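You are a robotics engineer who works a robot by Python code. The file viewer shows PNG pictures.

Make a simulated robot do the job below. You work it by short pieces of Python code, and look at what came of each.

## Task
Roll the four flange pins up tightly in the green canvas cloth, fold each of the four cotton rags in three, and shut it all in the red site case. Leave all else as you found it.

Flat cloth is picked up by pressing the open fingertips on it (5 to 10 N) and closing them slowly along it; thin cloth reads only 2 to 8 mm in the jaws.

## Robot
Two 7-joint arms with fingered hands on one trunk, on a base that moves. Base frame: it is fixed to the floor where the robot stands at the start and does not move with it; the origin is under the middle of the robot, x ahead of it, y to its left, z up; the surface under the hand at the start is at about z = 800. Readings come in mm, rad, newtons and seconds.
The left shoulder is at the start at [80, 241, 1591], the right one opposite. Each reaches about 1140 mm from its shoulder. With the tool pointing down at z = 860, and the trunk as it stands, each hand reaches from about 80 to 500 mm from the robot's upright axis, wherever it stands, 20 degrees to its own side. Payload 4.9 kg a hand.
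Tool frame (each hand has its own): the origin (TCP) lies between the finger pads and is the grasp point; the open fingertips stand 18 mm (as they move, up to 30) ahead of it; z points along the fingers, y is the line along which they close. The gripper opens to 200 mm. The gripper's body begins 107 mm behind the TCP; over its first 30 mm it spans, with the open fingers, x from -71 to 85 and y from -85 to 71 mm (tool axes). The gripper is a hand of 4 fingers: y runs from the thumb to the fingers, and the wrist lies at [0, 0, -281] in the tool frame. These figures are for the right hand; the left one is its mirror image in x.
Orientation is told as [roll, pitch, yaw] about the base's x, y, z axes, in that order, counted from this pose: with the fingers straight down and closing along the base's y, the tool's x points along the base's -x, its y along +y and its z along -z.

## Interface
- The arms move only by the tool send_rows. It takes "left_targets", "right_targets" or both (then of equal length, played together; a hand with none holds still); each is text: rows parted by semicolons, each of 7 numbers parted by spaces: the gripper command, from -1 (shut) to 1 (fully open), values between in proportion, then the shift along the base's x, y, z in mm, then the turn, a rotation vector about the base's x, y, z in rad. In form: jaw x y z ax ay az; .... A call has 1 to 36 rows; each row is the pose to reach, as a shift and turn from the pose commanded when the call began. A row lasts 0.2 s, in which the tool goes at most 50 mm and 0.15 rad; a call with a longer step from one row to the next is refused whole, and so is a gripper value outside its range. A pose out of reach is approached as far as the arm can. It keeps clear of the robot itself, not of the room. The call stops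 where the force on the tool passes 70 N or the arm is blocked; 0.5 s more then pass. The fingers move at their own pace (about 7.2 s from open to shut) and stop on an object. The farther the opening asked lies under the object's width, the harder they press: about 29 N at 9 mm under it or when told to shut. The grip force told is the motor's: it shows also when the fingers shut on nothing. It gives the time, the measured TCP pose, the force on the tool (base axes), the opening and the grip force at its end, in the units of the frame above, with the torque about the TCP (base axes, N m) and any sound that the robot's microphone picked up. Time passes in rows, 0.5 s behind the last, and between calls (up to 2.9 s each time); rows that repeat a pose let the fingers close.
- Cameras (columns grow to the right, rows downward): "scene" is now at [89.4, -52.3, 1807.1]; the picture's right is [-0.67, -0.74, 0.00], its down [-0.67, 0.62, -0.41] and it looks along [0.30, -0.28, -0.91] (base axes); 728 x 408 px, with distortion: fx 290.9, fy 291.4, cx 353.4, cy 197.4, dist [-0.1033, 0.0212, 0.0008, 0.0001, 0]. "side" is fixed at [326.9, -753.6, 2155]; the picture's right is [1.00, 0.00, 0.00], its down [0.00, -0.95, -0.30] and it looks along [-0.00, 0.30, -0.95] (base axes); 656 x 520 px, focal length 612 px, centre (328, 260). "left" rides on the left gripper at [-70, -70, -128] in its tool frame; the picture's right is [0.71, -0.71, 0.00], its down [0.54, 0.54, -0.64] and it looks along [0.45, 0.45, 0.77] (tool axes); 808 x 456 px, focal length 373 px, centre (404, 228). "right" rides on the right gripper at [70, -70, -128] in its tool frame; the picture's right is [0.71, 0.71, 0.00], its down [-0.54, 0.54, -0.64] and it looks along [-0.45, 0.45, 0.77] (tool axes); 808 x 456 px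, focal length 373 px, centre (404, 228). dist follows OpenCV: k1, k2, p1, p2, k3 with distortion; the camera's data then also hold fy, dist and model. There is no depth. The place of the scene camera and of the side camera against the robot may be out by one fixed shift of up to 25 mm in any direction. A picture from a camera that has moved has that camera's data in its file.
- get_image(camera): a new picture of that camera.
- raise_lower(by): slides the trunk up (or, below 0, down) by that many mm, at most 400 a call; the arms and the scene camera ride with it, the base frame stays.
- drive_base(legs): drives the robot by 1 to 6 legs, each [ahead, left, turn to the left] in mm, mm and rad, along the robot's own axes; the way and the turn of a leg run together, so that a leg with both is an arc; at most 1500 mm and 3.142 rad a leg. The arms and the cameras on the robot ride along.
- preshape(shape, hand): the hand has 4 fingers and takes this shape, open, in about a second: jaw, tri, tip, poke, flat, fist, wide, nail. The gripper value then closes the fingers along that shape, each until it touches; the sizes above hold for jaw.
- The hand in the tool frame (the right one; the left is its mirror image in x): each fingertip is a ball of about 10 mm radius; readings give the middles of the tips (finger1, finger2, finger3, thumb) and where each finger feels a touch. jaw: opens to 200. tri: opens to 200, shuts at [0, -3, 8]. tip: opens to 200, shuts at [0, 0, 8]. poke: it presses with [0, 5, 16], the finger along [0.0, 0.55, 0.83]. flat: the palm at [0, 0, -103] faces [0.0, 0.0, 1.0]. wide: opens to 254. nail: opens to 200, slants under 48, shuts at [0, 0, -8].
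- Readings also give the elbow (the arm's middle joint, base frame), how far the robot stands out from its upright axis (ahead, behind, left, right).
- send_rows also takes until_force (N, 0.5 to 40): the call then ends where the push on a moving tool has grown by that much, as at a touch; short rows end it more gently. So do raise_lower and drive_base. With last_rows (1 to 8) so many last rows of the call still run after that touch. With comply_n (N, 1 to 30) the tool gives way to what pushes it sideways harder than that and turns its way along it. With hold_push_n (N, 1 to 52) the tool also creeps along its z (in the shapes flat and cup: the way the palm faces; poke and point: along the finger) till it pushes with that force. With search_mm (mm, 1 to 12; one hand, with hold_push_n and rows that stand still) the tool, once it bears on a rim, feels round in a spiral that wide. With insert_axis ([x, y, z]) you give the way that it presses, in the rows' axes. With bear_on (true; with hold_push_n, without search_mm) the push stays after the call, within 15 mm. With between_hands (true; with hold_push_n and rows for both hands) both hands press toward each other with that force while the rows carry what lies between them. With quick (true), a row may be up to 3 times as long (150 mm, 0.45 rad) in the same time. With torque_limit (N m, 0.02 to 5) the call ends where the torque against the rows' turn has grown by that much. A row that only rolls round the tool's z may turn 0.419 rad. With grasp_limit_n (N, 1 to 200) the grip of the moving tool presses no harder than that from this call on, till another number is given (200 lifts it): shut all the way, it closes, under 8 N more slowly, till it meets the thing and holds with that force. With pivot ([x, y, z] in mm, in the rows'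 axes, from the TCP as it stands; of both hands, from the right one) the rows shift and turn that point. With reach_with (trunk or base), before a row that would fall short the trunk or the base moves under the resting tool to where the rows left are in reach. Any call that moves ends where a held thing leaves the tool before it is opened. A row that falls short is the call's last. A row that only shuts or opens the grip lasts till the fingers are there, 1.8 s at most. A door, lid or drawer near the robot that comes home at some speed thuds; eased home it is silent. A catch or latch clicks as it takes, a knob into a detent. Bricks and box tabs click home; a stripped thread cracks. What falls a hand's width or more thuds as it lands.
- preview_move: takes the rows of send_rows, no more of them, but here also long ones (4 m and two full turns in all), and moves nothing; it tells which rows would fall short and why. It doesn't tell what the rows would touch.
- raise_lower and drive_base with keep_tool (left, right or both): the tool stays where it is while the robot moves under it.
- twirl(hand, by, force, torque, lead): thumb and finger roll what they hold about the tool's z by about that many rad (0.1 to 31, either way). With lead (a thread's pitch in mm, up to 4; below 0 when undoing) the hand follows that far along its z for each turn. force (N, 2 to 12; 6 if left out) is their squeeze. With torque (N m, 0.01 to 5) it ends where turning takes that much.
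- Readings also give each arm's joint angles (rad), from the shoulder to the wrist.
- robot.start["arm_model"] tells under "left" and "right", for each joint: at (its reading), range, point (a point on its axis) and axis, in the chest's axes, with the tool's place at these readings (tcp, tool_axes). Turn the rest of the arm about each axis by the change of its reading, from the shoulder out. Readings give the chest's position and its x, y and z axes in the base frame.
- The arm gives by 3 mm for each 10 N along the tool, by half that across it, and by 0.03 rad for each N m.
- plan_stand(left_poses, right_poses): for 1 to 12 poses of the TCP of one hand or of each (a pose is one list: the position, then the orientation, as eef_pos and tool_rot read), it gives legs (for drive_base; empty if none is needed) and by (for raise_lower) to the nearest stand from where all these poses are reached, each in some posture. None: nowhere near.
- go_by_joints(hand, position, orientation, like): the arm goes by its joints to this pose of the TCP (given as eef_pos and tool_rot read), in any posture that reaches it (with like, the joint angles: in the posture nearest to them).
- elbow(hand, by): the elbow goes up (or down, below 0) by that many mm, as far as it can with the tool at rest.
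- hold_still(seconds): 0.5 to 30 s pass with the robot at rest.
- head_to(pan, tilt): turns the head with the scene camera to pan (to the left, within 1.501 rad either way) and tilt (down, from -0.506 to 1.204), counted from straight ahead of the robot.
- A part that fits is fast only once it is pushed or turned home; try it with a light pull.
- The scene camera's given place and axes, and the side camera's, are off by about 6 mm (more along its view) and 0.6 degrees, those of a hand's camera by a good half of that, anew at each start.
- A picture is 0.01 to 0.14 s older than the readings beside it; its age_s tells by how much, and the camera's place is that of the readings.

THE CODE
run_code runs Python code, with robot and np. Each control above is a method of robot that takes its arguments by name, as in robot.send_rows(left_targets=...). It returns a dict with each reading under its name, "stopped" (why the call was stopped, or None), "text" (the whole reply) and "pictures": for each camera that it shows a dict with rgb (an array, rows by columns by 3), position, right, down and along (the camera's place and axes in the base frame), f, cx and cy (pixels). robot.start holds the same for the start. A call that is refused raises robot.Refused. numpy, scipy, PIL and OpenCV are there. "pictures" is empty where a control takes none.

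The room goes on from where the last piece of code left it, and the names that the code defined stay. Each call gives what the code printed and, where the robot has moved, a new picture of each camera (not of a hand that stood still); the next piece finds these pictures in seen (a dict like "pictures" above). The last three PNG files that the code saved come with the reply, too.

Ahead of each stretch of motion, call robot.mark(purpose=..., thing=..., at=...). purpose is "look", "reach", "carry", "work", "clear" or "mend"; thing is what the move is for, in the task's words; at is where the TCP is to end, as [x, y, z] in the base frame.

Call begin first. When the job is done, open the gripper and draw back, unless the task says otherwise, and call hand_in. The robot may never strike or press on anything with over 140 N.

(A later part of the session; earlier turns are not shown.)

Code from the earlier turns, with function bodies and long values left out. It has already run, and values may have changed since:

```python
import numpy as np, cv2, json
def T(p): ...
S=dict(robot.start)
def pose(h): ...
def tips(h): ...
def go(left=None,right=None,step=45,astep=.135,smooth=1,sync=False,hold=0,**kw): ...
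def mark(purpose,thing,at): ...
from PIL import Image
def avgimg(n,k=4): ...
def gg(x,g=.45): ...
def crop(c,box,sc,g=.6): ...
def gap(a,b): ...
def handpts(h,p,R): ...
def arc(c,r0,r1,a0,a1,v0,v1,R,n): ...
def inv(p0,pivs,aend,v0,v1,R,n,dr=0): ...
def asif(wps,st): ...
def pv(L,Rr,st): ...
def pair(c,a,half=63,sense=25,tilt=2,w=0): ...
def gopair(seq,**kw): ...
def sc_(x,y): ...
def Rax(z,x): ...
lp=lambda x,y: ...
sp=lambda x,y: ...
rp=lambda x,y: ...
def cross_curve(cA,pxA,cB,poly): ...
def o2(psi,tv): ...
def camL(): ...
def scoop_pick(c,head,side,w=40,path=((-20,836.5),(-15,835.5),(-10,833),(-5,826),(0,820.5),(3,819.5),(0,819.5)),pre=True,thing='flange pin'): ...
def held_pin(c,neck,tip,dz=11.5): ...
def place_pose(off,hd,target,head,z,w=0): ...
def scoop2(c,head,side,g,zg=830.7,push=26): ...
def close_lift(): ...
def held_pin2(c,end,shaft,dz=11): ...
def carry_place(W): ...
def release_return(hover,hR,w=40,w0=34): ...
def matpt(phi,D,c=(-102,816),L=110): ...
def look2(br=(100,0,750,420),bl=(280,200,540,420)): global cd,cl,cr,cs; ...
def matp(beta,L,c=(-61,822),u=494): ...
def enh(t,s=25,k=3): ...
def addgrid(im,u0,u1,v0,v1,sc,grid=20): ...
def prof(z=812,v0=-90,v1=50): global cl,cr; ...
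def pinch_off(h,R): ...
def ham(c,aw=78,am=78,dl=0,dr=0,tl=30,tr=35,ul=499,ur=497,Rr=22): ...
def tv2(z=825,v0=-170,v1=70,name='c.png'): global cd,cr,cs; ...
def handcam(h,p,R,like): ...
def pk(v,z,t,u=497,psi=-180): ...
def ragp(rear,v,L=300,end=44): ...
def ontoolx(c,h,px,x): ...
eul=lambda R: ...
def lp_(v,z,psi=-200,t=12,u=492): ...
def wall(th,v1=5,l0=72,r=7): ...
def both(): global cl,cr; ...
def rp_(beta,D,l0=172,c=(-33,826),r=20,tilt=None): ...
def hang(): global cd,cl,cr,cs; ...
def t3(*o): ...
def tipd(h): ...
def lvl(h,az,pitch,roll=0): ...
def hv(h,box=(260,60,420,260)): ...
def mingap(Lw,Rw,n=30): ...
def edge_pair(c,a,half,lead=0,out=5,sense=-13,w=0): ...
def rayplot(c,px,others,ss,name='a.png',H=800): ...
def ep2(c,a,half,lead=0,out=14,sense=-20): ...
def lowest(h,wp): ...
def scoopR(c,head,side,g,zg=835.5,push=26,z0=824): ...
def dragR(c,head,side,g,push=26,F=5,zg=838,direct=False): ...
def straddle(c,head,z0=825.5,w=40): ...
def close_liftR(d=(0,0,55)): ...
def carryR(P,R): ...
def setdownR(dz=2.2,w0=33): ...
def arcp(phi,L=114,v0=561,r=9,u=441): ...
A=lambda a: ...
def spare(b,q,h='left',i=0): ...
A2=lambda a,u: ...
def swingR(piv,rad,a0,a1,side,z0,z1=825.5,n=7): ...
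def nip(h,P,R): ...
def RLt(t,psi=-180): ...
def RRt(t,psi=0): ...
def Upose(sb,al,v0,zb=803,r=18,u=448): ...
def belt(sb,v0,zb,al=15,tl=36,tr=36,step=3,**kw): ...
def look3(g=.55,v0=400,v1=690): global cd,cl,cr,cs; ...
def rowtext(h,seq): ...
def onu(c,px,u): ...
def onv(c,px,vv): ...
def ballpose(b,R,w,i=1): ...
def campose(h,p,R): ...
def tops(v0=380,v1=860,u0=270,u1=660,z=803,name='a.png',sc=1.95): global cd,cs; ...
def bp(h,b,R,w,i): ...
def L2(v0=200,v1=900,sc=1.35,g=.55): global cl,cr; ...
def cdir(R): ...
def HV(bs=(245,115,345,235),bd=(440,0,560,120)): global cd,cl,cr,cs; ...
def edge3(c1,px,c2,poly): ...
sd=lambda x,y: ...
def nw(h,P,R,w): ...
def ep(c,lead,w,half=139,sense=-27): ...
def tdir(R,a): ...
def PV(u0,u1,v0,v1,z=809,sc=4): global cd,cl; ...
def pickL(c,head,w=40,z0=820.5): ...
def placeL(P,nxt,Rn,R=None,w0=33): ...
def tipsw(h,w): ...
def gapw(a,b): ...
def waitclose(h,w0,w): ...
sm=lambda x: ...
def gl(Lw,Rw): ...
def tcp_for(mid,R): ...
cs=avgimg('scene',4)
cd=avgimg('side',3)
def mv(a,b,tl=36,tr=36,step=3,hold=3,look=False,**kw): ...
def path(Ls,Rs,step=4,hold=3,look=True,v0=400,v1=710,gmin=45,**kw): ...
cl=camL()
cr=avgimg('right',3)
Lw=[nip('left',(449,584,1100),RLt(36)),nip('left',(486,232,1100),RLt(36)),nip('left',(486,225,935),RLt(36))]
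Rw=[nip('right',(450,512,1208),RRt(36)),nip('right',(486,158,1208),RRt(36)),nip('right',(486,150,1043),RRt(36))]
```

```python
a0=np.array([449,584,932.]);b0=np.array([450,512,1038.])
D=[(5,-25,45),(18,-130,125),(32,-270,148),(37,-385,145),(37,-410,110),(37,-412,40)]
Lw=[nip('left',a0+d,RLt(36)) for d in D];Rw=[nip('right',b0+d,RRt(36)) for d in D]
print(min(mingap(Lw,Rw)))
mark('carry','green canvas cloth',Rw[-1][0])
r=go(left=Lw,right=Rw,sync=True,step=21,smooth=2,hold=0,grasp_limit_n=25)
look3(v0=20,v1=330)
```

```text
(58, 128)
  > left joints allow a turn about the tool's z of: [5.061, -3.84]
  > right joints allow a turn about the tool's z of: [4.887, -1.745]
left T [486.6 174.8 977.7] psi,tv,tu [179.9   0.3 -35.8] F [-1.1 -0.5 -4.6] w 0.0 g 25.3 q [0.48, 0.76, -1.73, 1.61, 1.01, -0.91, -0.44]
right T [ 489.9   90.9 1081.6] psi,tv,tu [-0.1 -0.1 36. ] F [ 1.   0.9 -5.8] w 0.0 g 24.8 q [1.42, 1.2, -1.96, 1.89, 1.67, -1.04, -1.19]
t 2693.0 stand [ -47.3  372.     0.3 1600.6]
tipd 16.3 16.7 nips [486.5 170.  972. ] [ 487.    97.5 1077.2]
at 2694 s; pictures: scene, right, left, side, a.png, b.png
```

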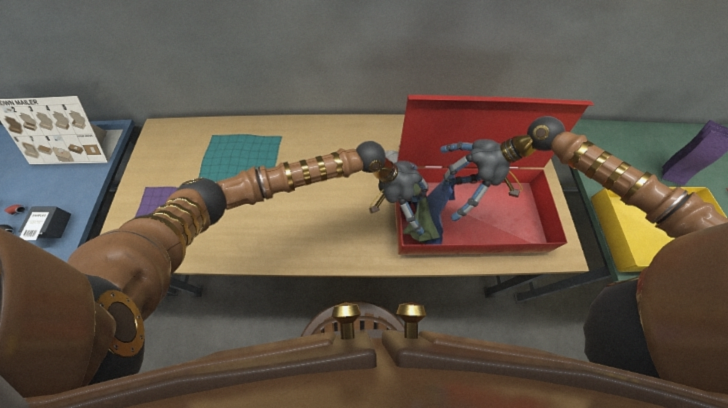

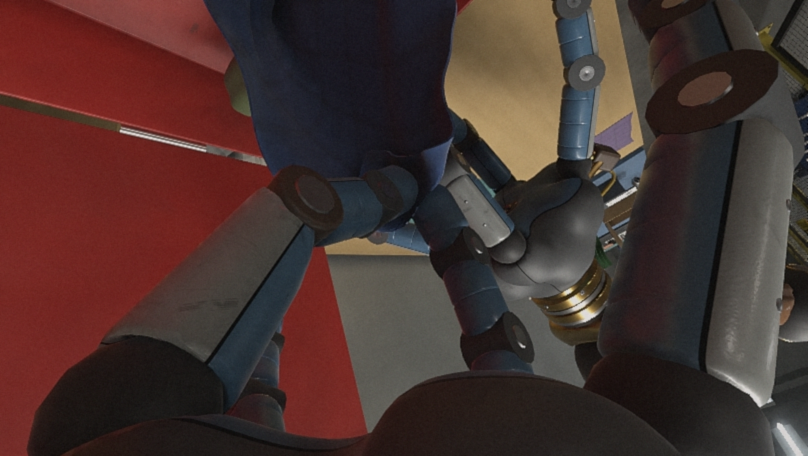

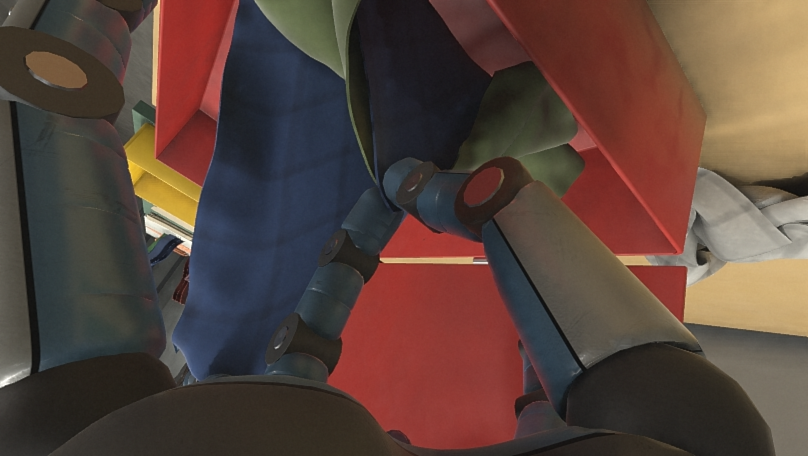

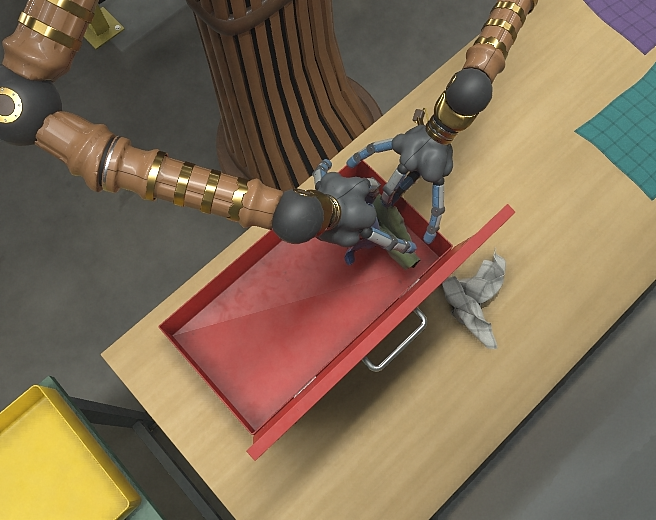

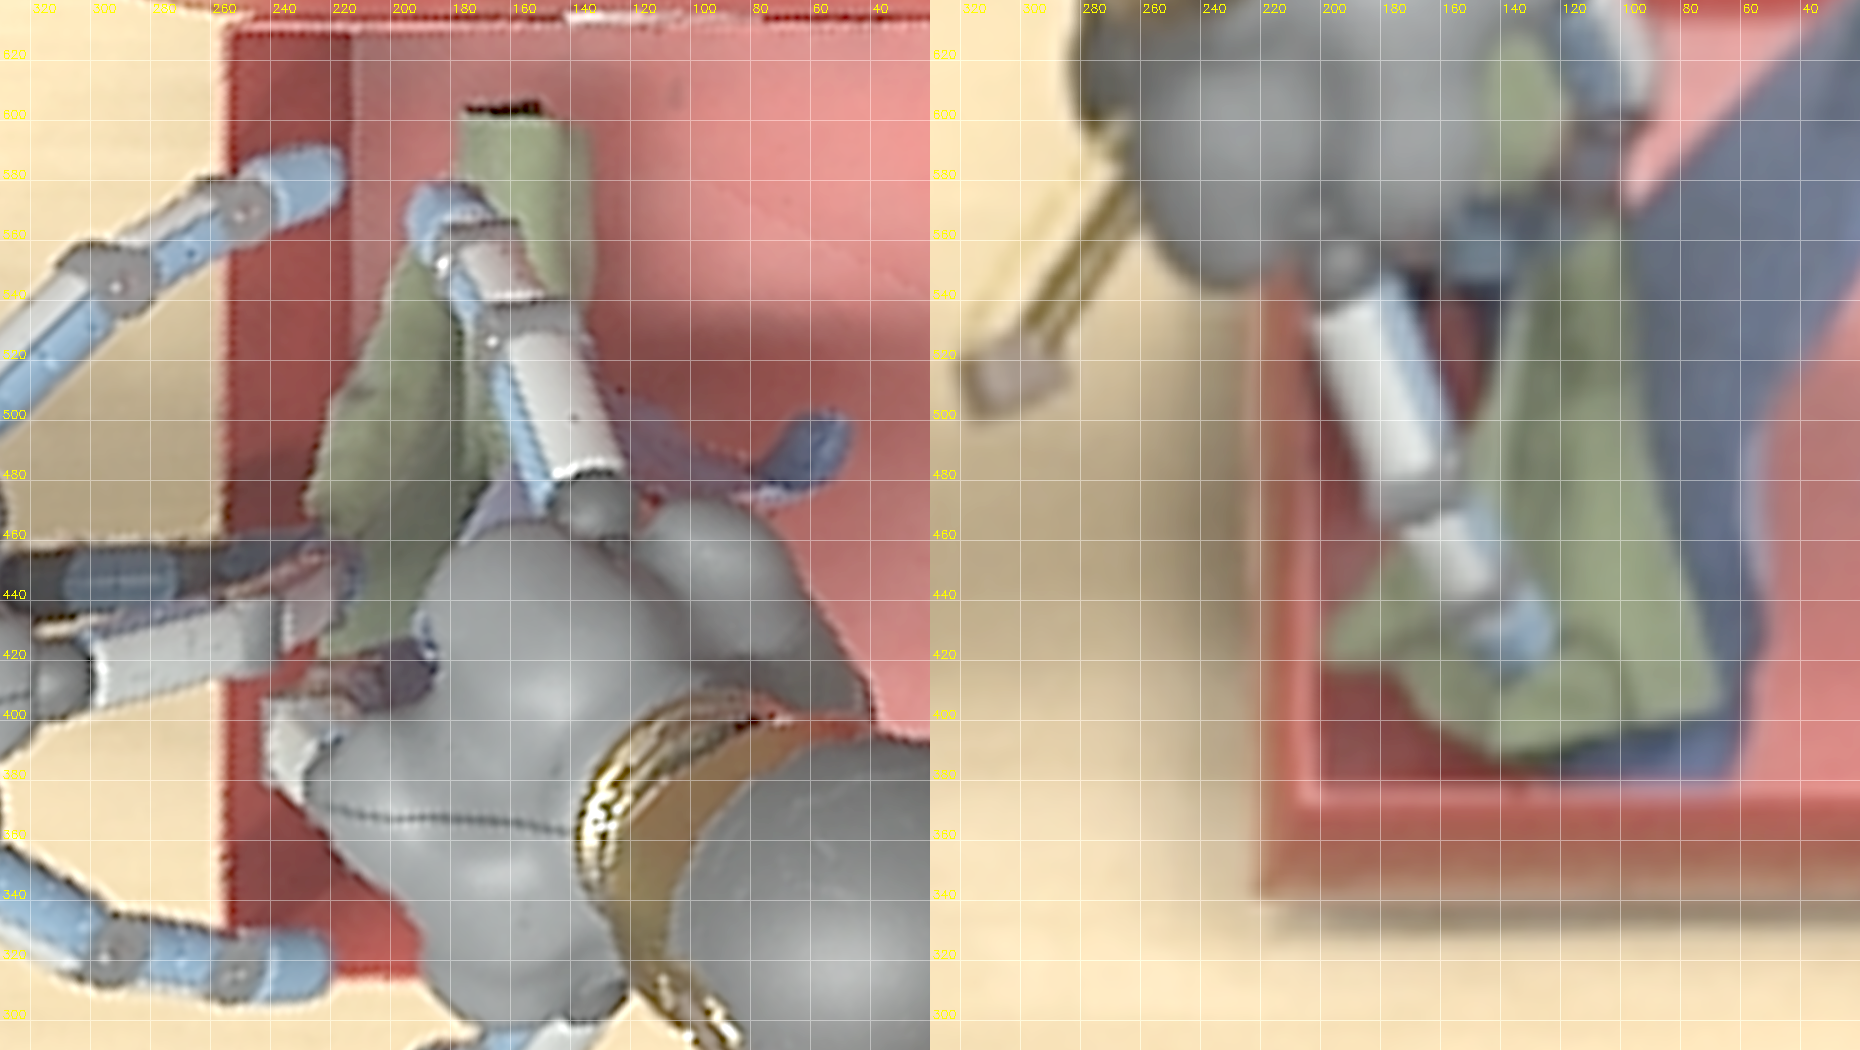

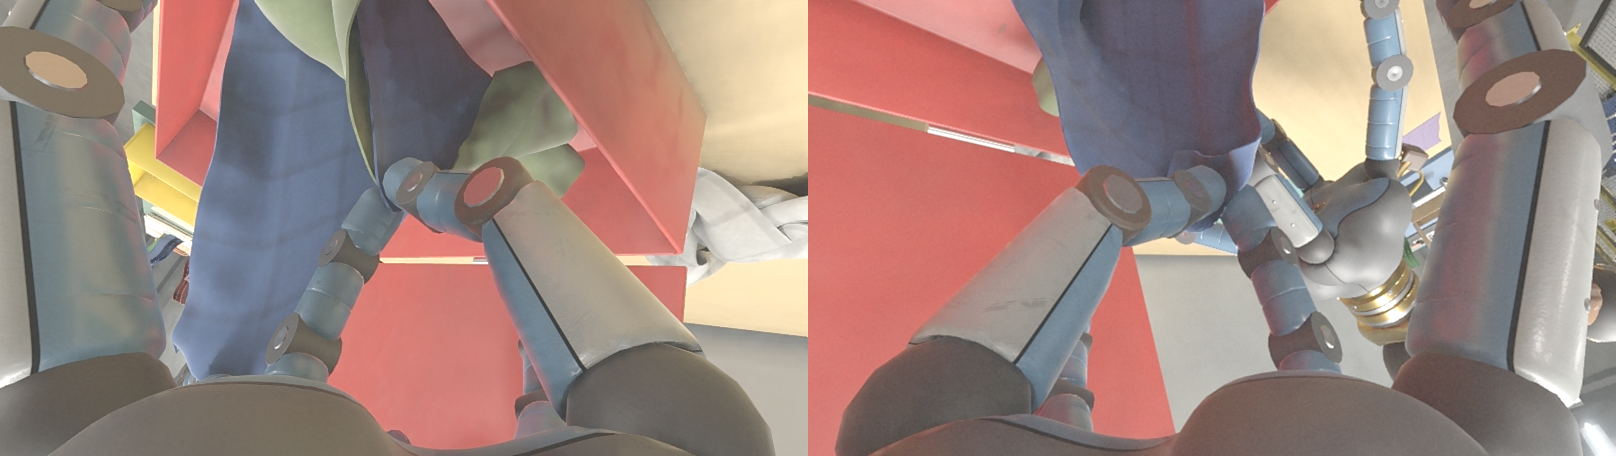

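```python
print(T(pose('left')[0]),T(pose('right')[0]))
```

```text
[486.6 174.8 977.7] [ 489.9   90.9 1081.6]
at 2694 s; pictures: none, as the robot has not moved
```

```python
look3(v0=20,v1=330)
Image.fromarray(np.hstack([cv2.resize(gg(cs['rgb'],.6),None,fx=1.3,fy=1.3),cv2.resize(gg(cd['rgb'],.6),(669,530))[:530]])).save('c.png')
```

```text
tipd 16.3 16.7 nips [486.5 170.  972. ] [ 487.    97.5 1077.2]
at 2694 s; pictures: a.png, b.png, c.png
```

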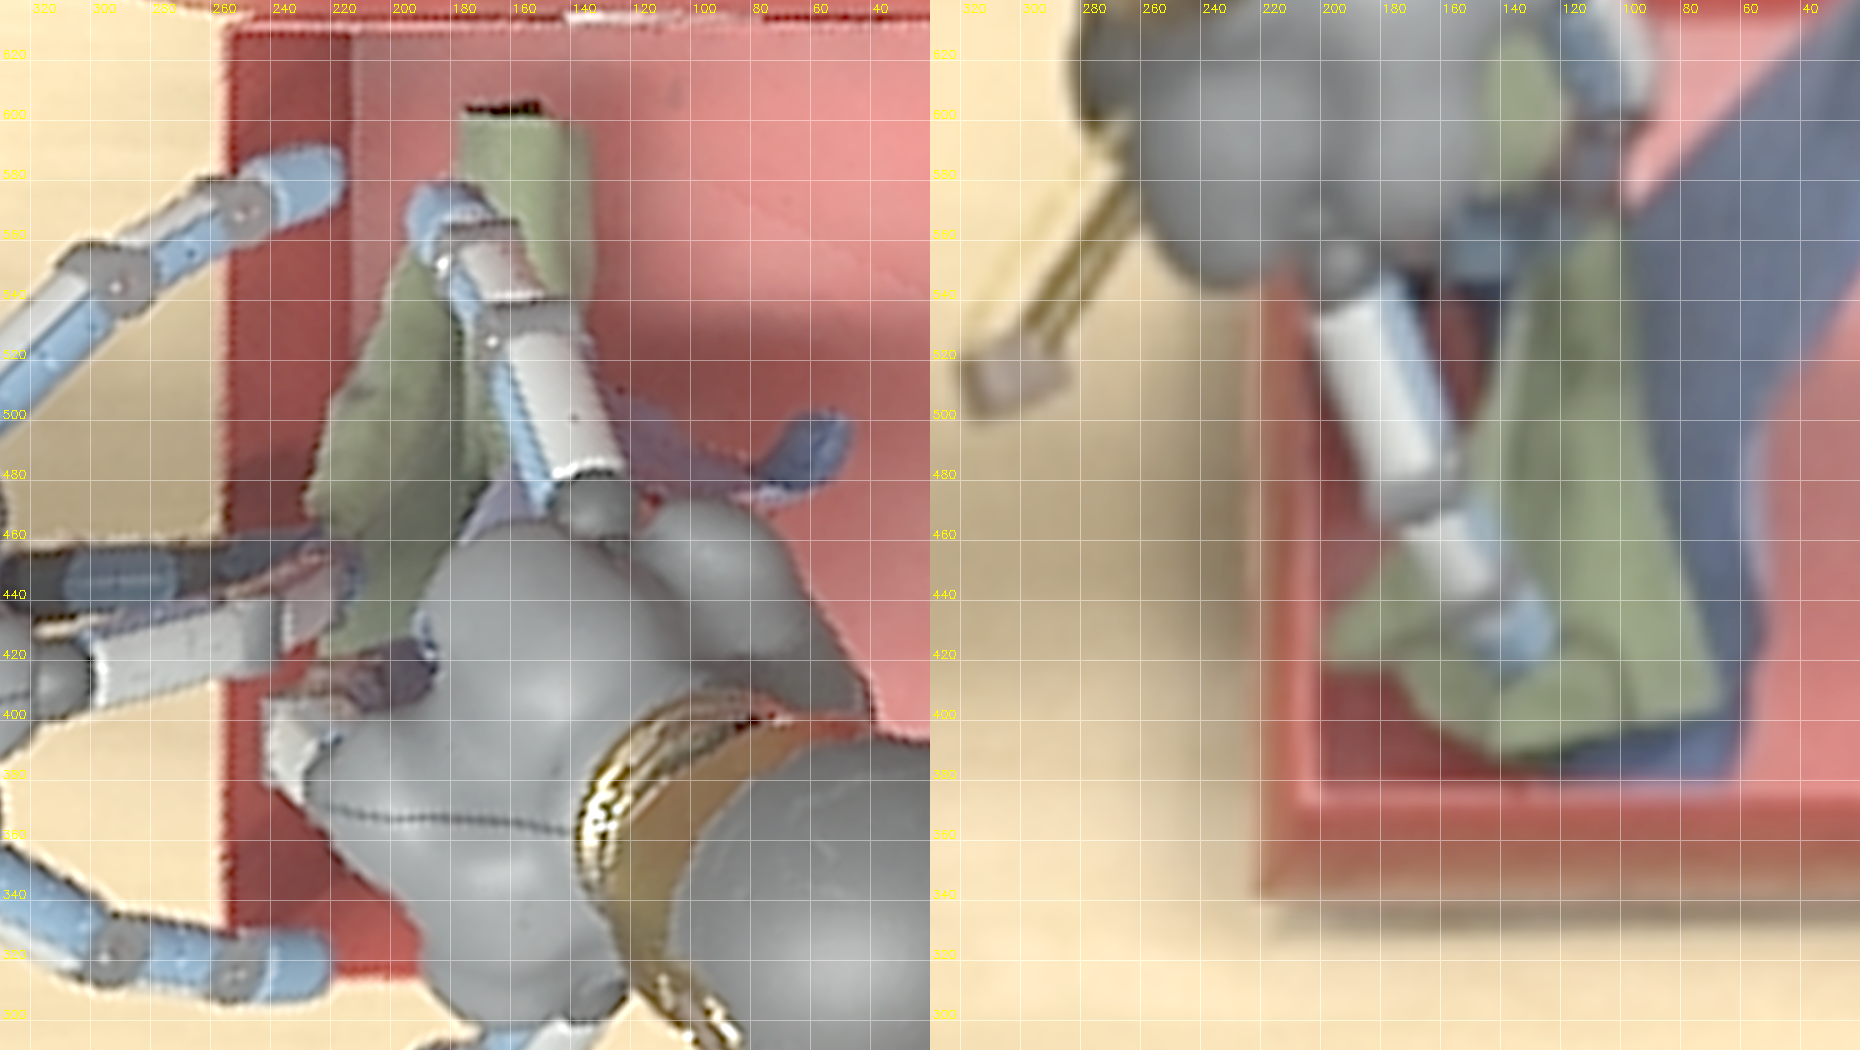

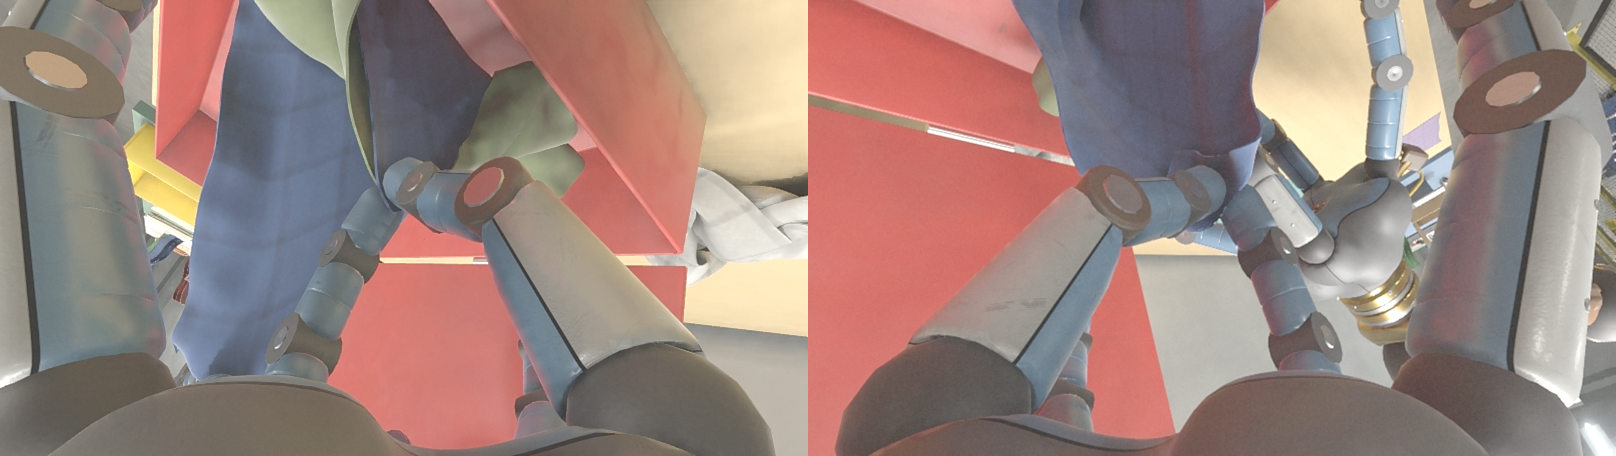

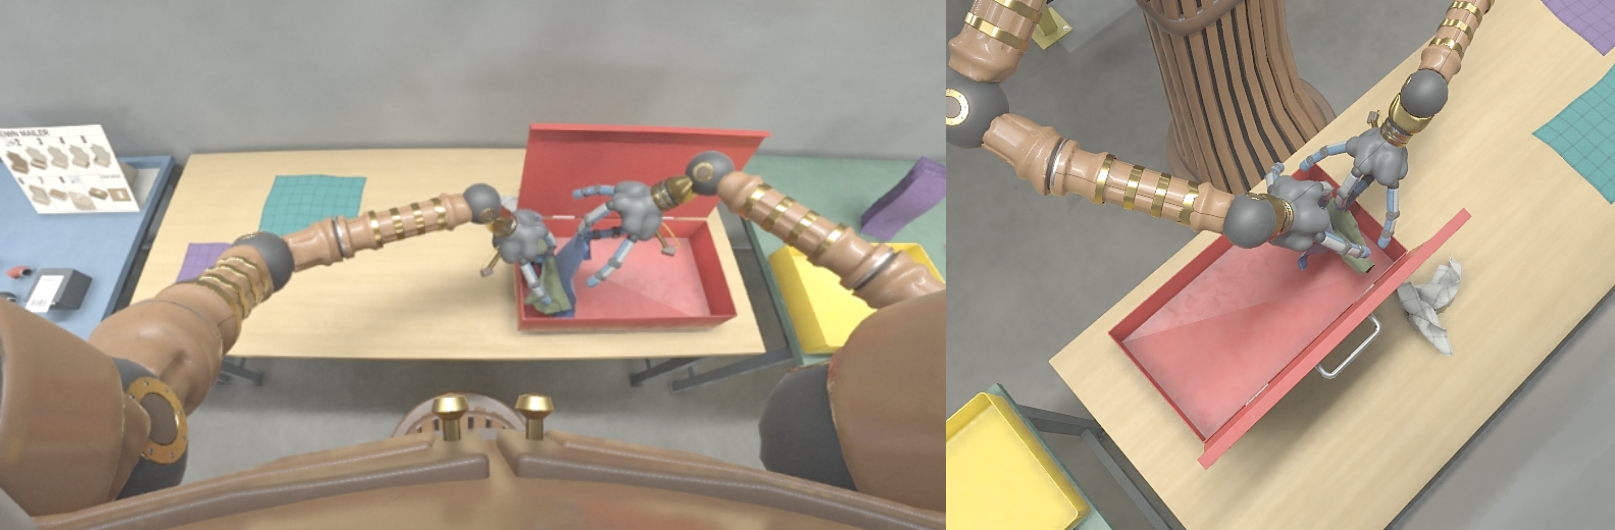

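```python
print(tips('left'),tips('right'))
```

```text
[[372.2 172.3 973.3]
 [486.5 164.  977.5]
 [602.2 170.7 972.6]
 [486.5 176.1 966.6]] [[ 374.9   94.  1076.6]
 [ 483.9  104.  1081.4]
 [ 605.3   95.  1075.9]
 [ 490.1   90.9 1073. ]]
at 2694 s; pictures: none, as the robot has not moved
```

```python
Lw=[nip('left',(486.5,186,941),RLt(25))];Rw=[nip('right',(487,122,1048),RRt(38))]
print(min(mingap(Lw,Rw)))
path([(486.5,186,941,25)],[(487,122,1048,38)],step=5,v0=20,v1=330)
```

```text
(41, 124)
Traceback (most recent call last):
  File "code596", line 3, in <module>
    path([(486.5,186,941,25)],[(487,122,1048,38)],step=5,v0=20,v1=330)
    ~~~~^^^^^^^^^^^^^^^^^^^^^^^^^^^^^^^^^^^^^^^^^^^^^^^^^^^^^^^^^^^^^^
  File "code586", line 4, in path
    g=min(mingap(Lw,Rw));assert g[0]>=gmin,g
                                ^^^^^^^^^^
AssertionError: (41, 124)
at 2694 s; pictures: none, as the robot has not moved
```

```python
for tl in (22,25,28,30):
    for vr,tr in ((112,36),(118,38),(122,42),(128,45)):
        a=nip('left',(486.5,190,928),RLt(tl));b=nip('right',(487,vr,1035),RRt(tr))
        P=handpts('left',a[0],a[1]);m=(P[:,1]>205)&(P[:,1]<238)
        print(tl,vr,tr,round(gap(a,b)),'wall clr',round(P[m,2].min()-910))
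```

```text
22 112 36 50 wall clr 20
22 118 38 46 wall clr 20
22 122 42 43 wall clr 20
22 128 45 37 wall clr 20
25 112 36 54 wall clr 19
25 118 38 49 wall clr 19
25 122 42 46 wall clr 19
25 128 45 41 wall clr 19
28 112 36 57 wall clr 18
28 118 38 52 wall clr 18
28 122 42 49 wall clr 18
28 128 45 44 wall clr 18
30 112 36 59 wall clr 17
30 118 38 54 wall clr 17
30 122 42 51 wall clr 17
30 128 45 47 wall clr 17
at 2694 s; pictures: none, as the robot has not moved
```

```python
path([(486.5,188,940,28)],[(487,115,1047,38)],step=5,v0=20,v1=330)
```

```text
gap (52, 129) FL [-1.4  0.  -4.5] FR [-0.9  0.6 -7.4]
tipd 16.3 16.7 nips [486.6 187.7 940.4] [ 486.8  115.1 1047. ]
at 2697 s; pictures: scene, right, left, side, a.png, b.png
```

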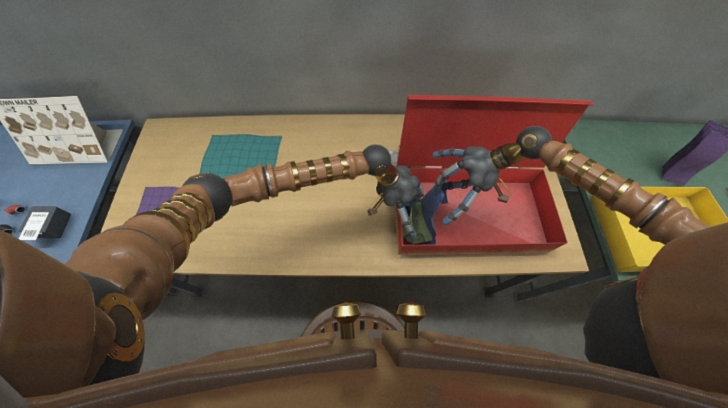

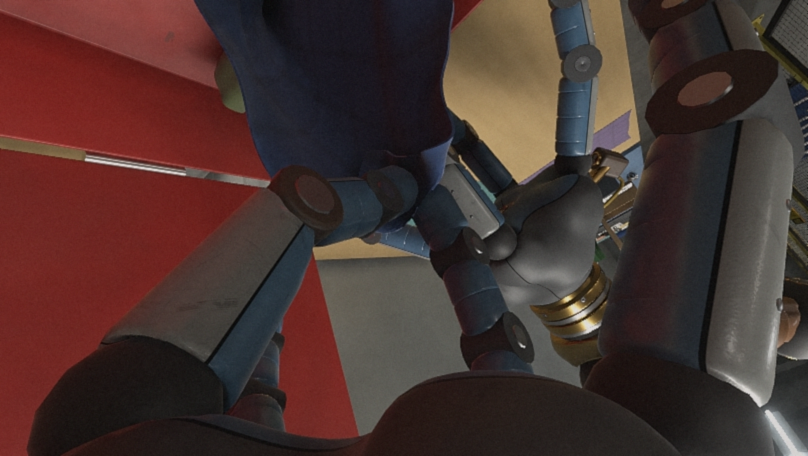

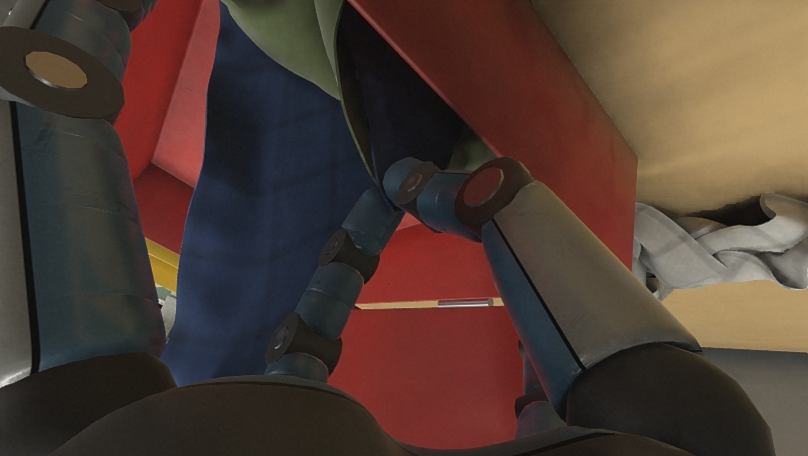

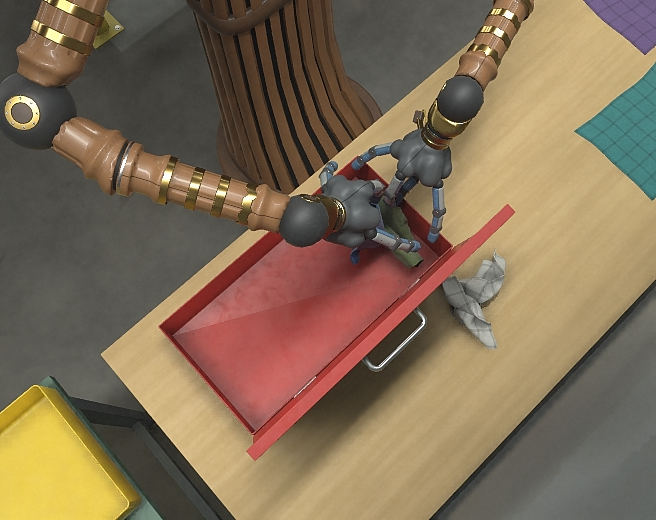

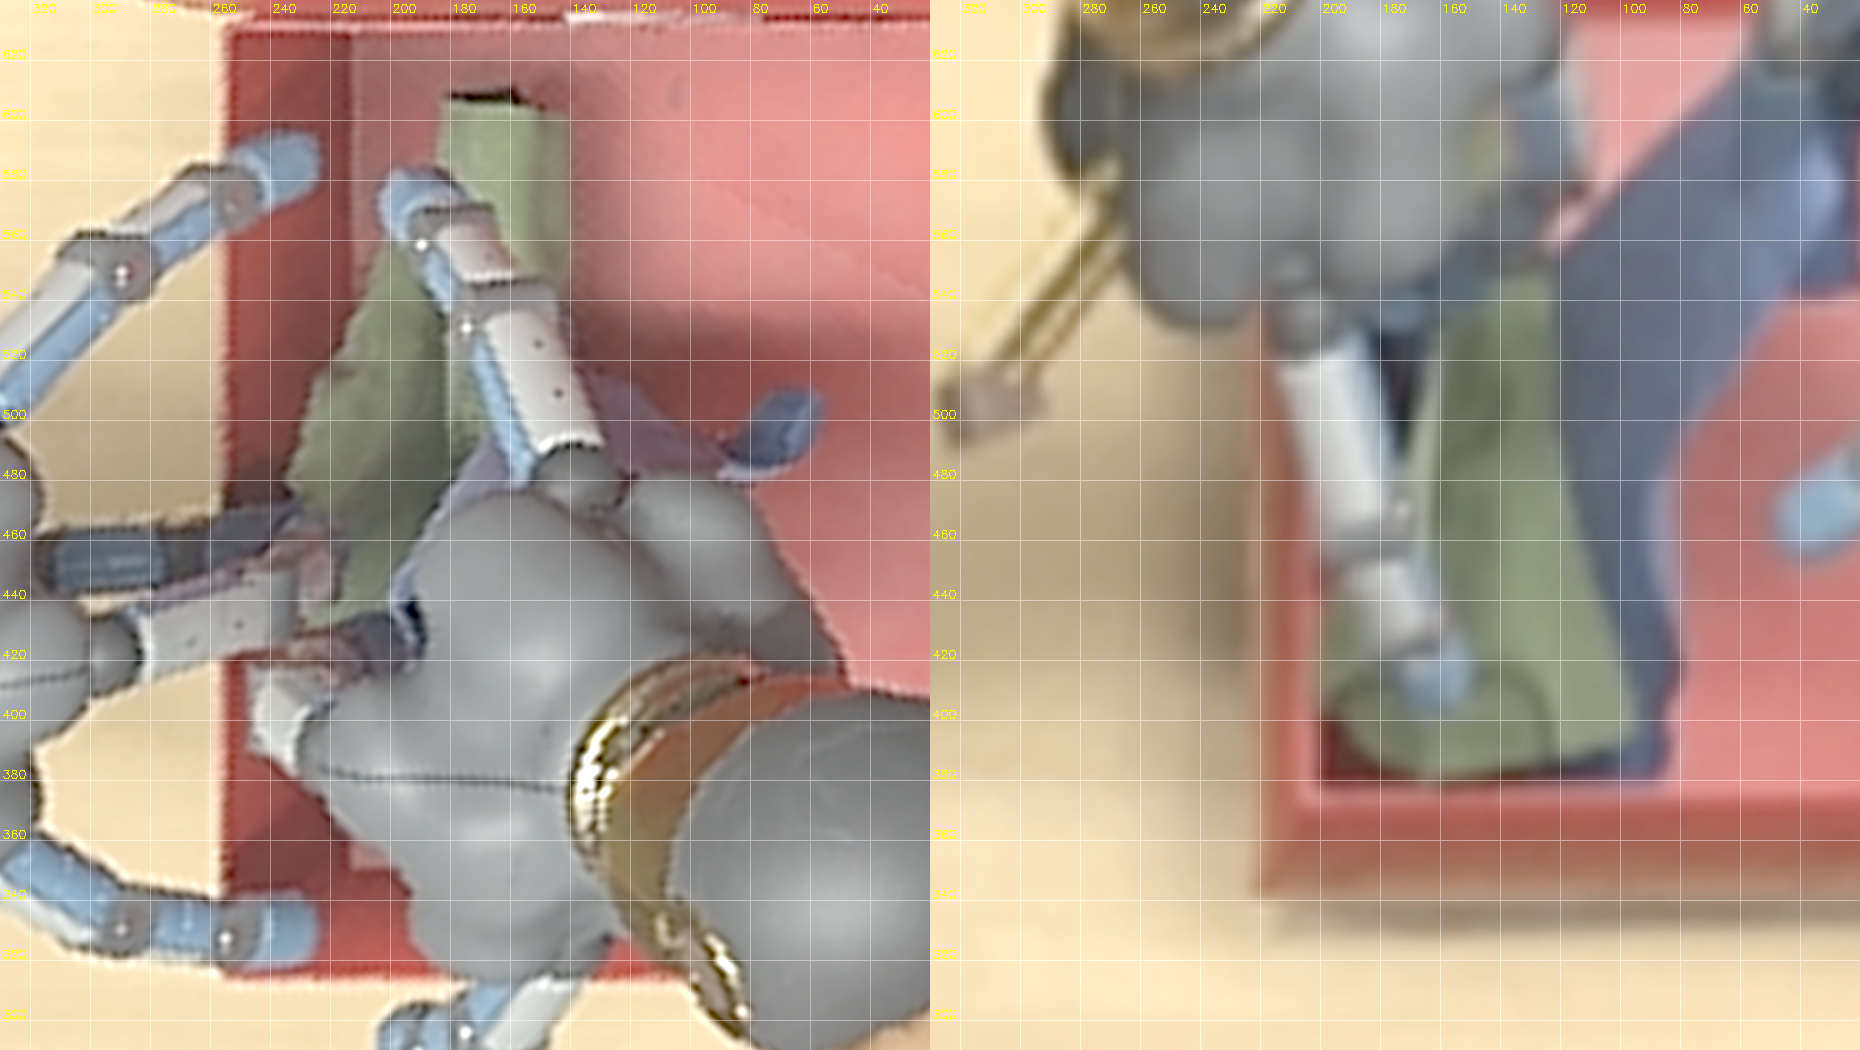

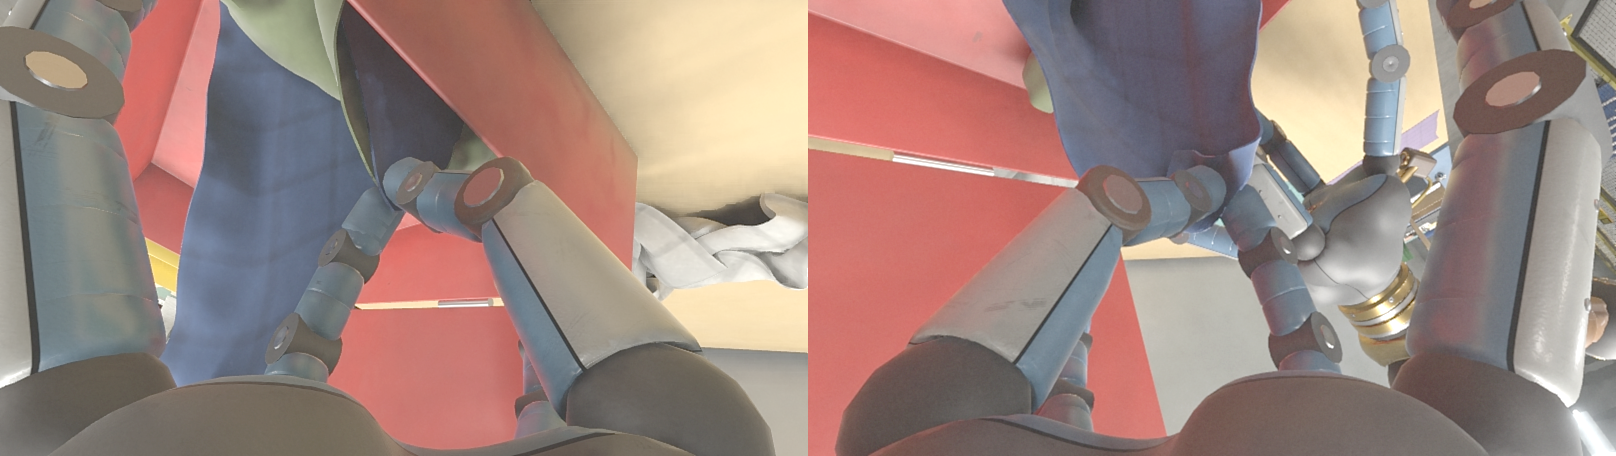

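```python
path([(486.5,189,927,28)],[(487,116,1034,38)],step=3,v0=20,v1=330)
```

```text
gap (52, 128) FL [-0.8  0.7 -3.1] FR [ 0.6 -0.3 -4.5]
tipd 16.3 16.7 nips [486.1 189.  927.2] [ 487.   116.2 1035.2]
at 2699 s; pictures: scene, right, left, side, a.png, b.png
```

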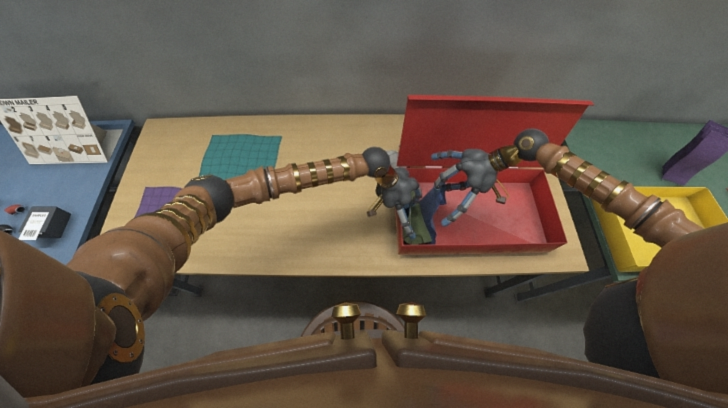

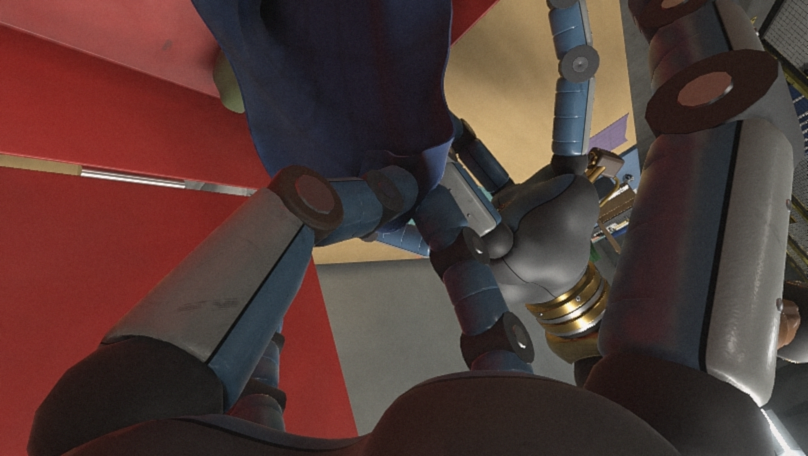

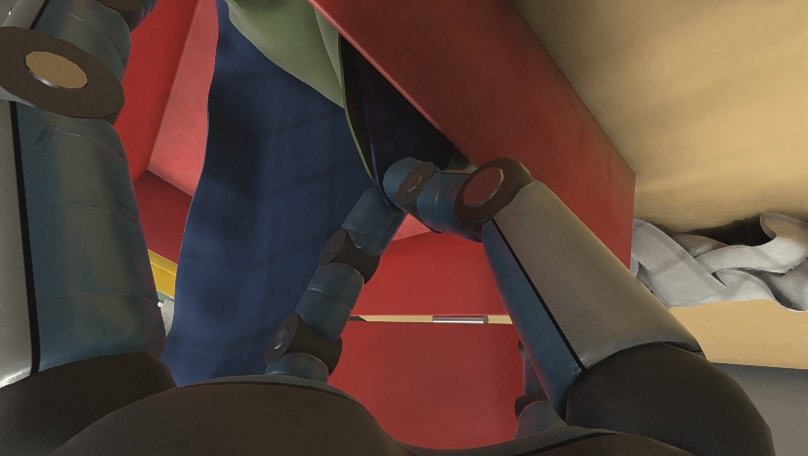

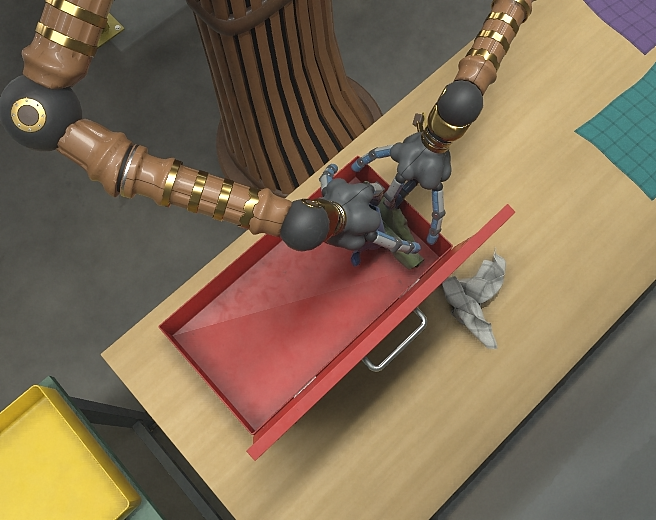

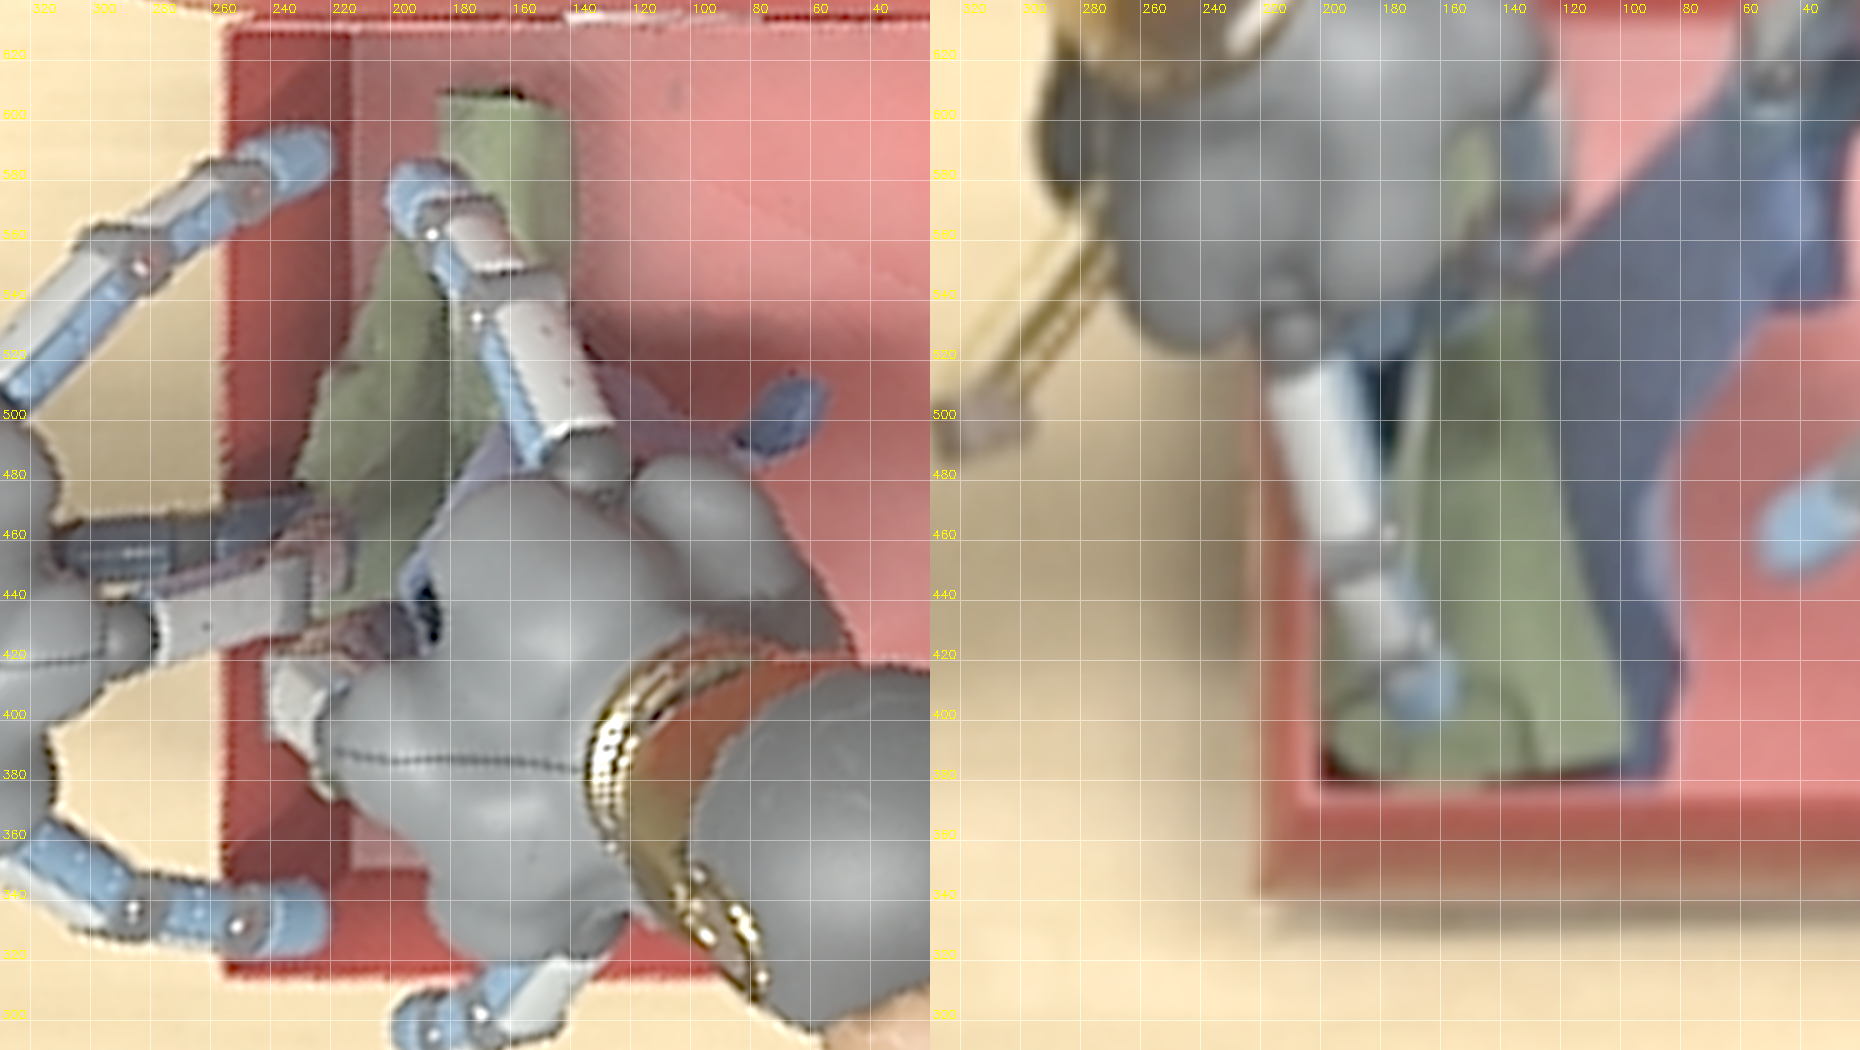

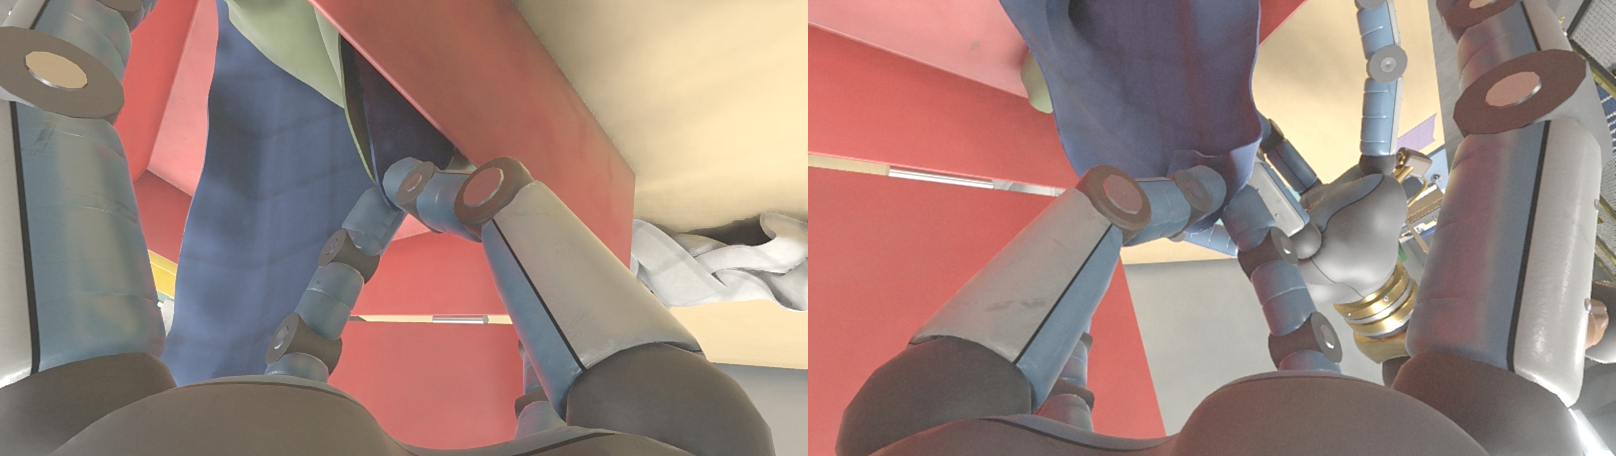

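```python
path([(484,200,933,28),(483,211,934,28)],[(487,128,1039,38),(487,140,1039,38)],step=4,v0=20,v1=330)
```

```text
gap (50, 126) FL [-0.8 -0.7 -5.4] FR [-0.6  0.3 -6.6]
tipd 16.3 16.7 nips [483.5 211.3 933.4] [ 486.8  139.8 1038.6]
at 2702 s; pictures: scene, right, left, side, a.png, b.png
```

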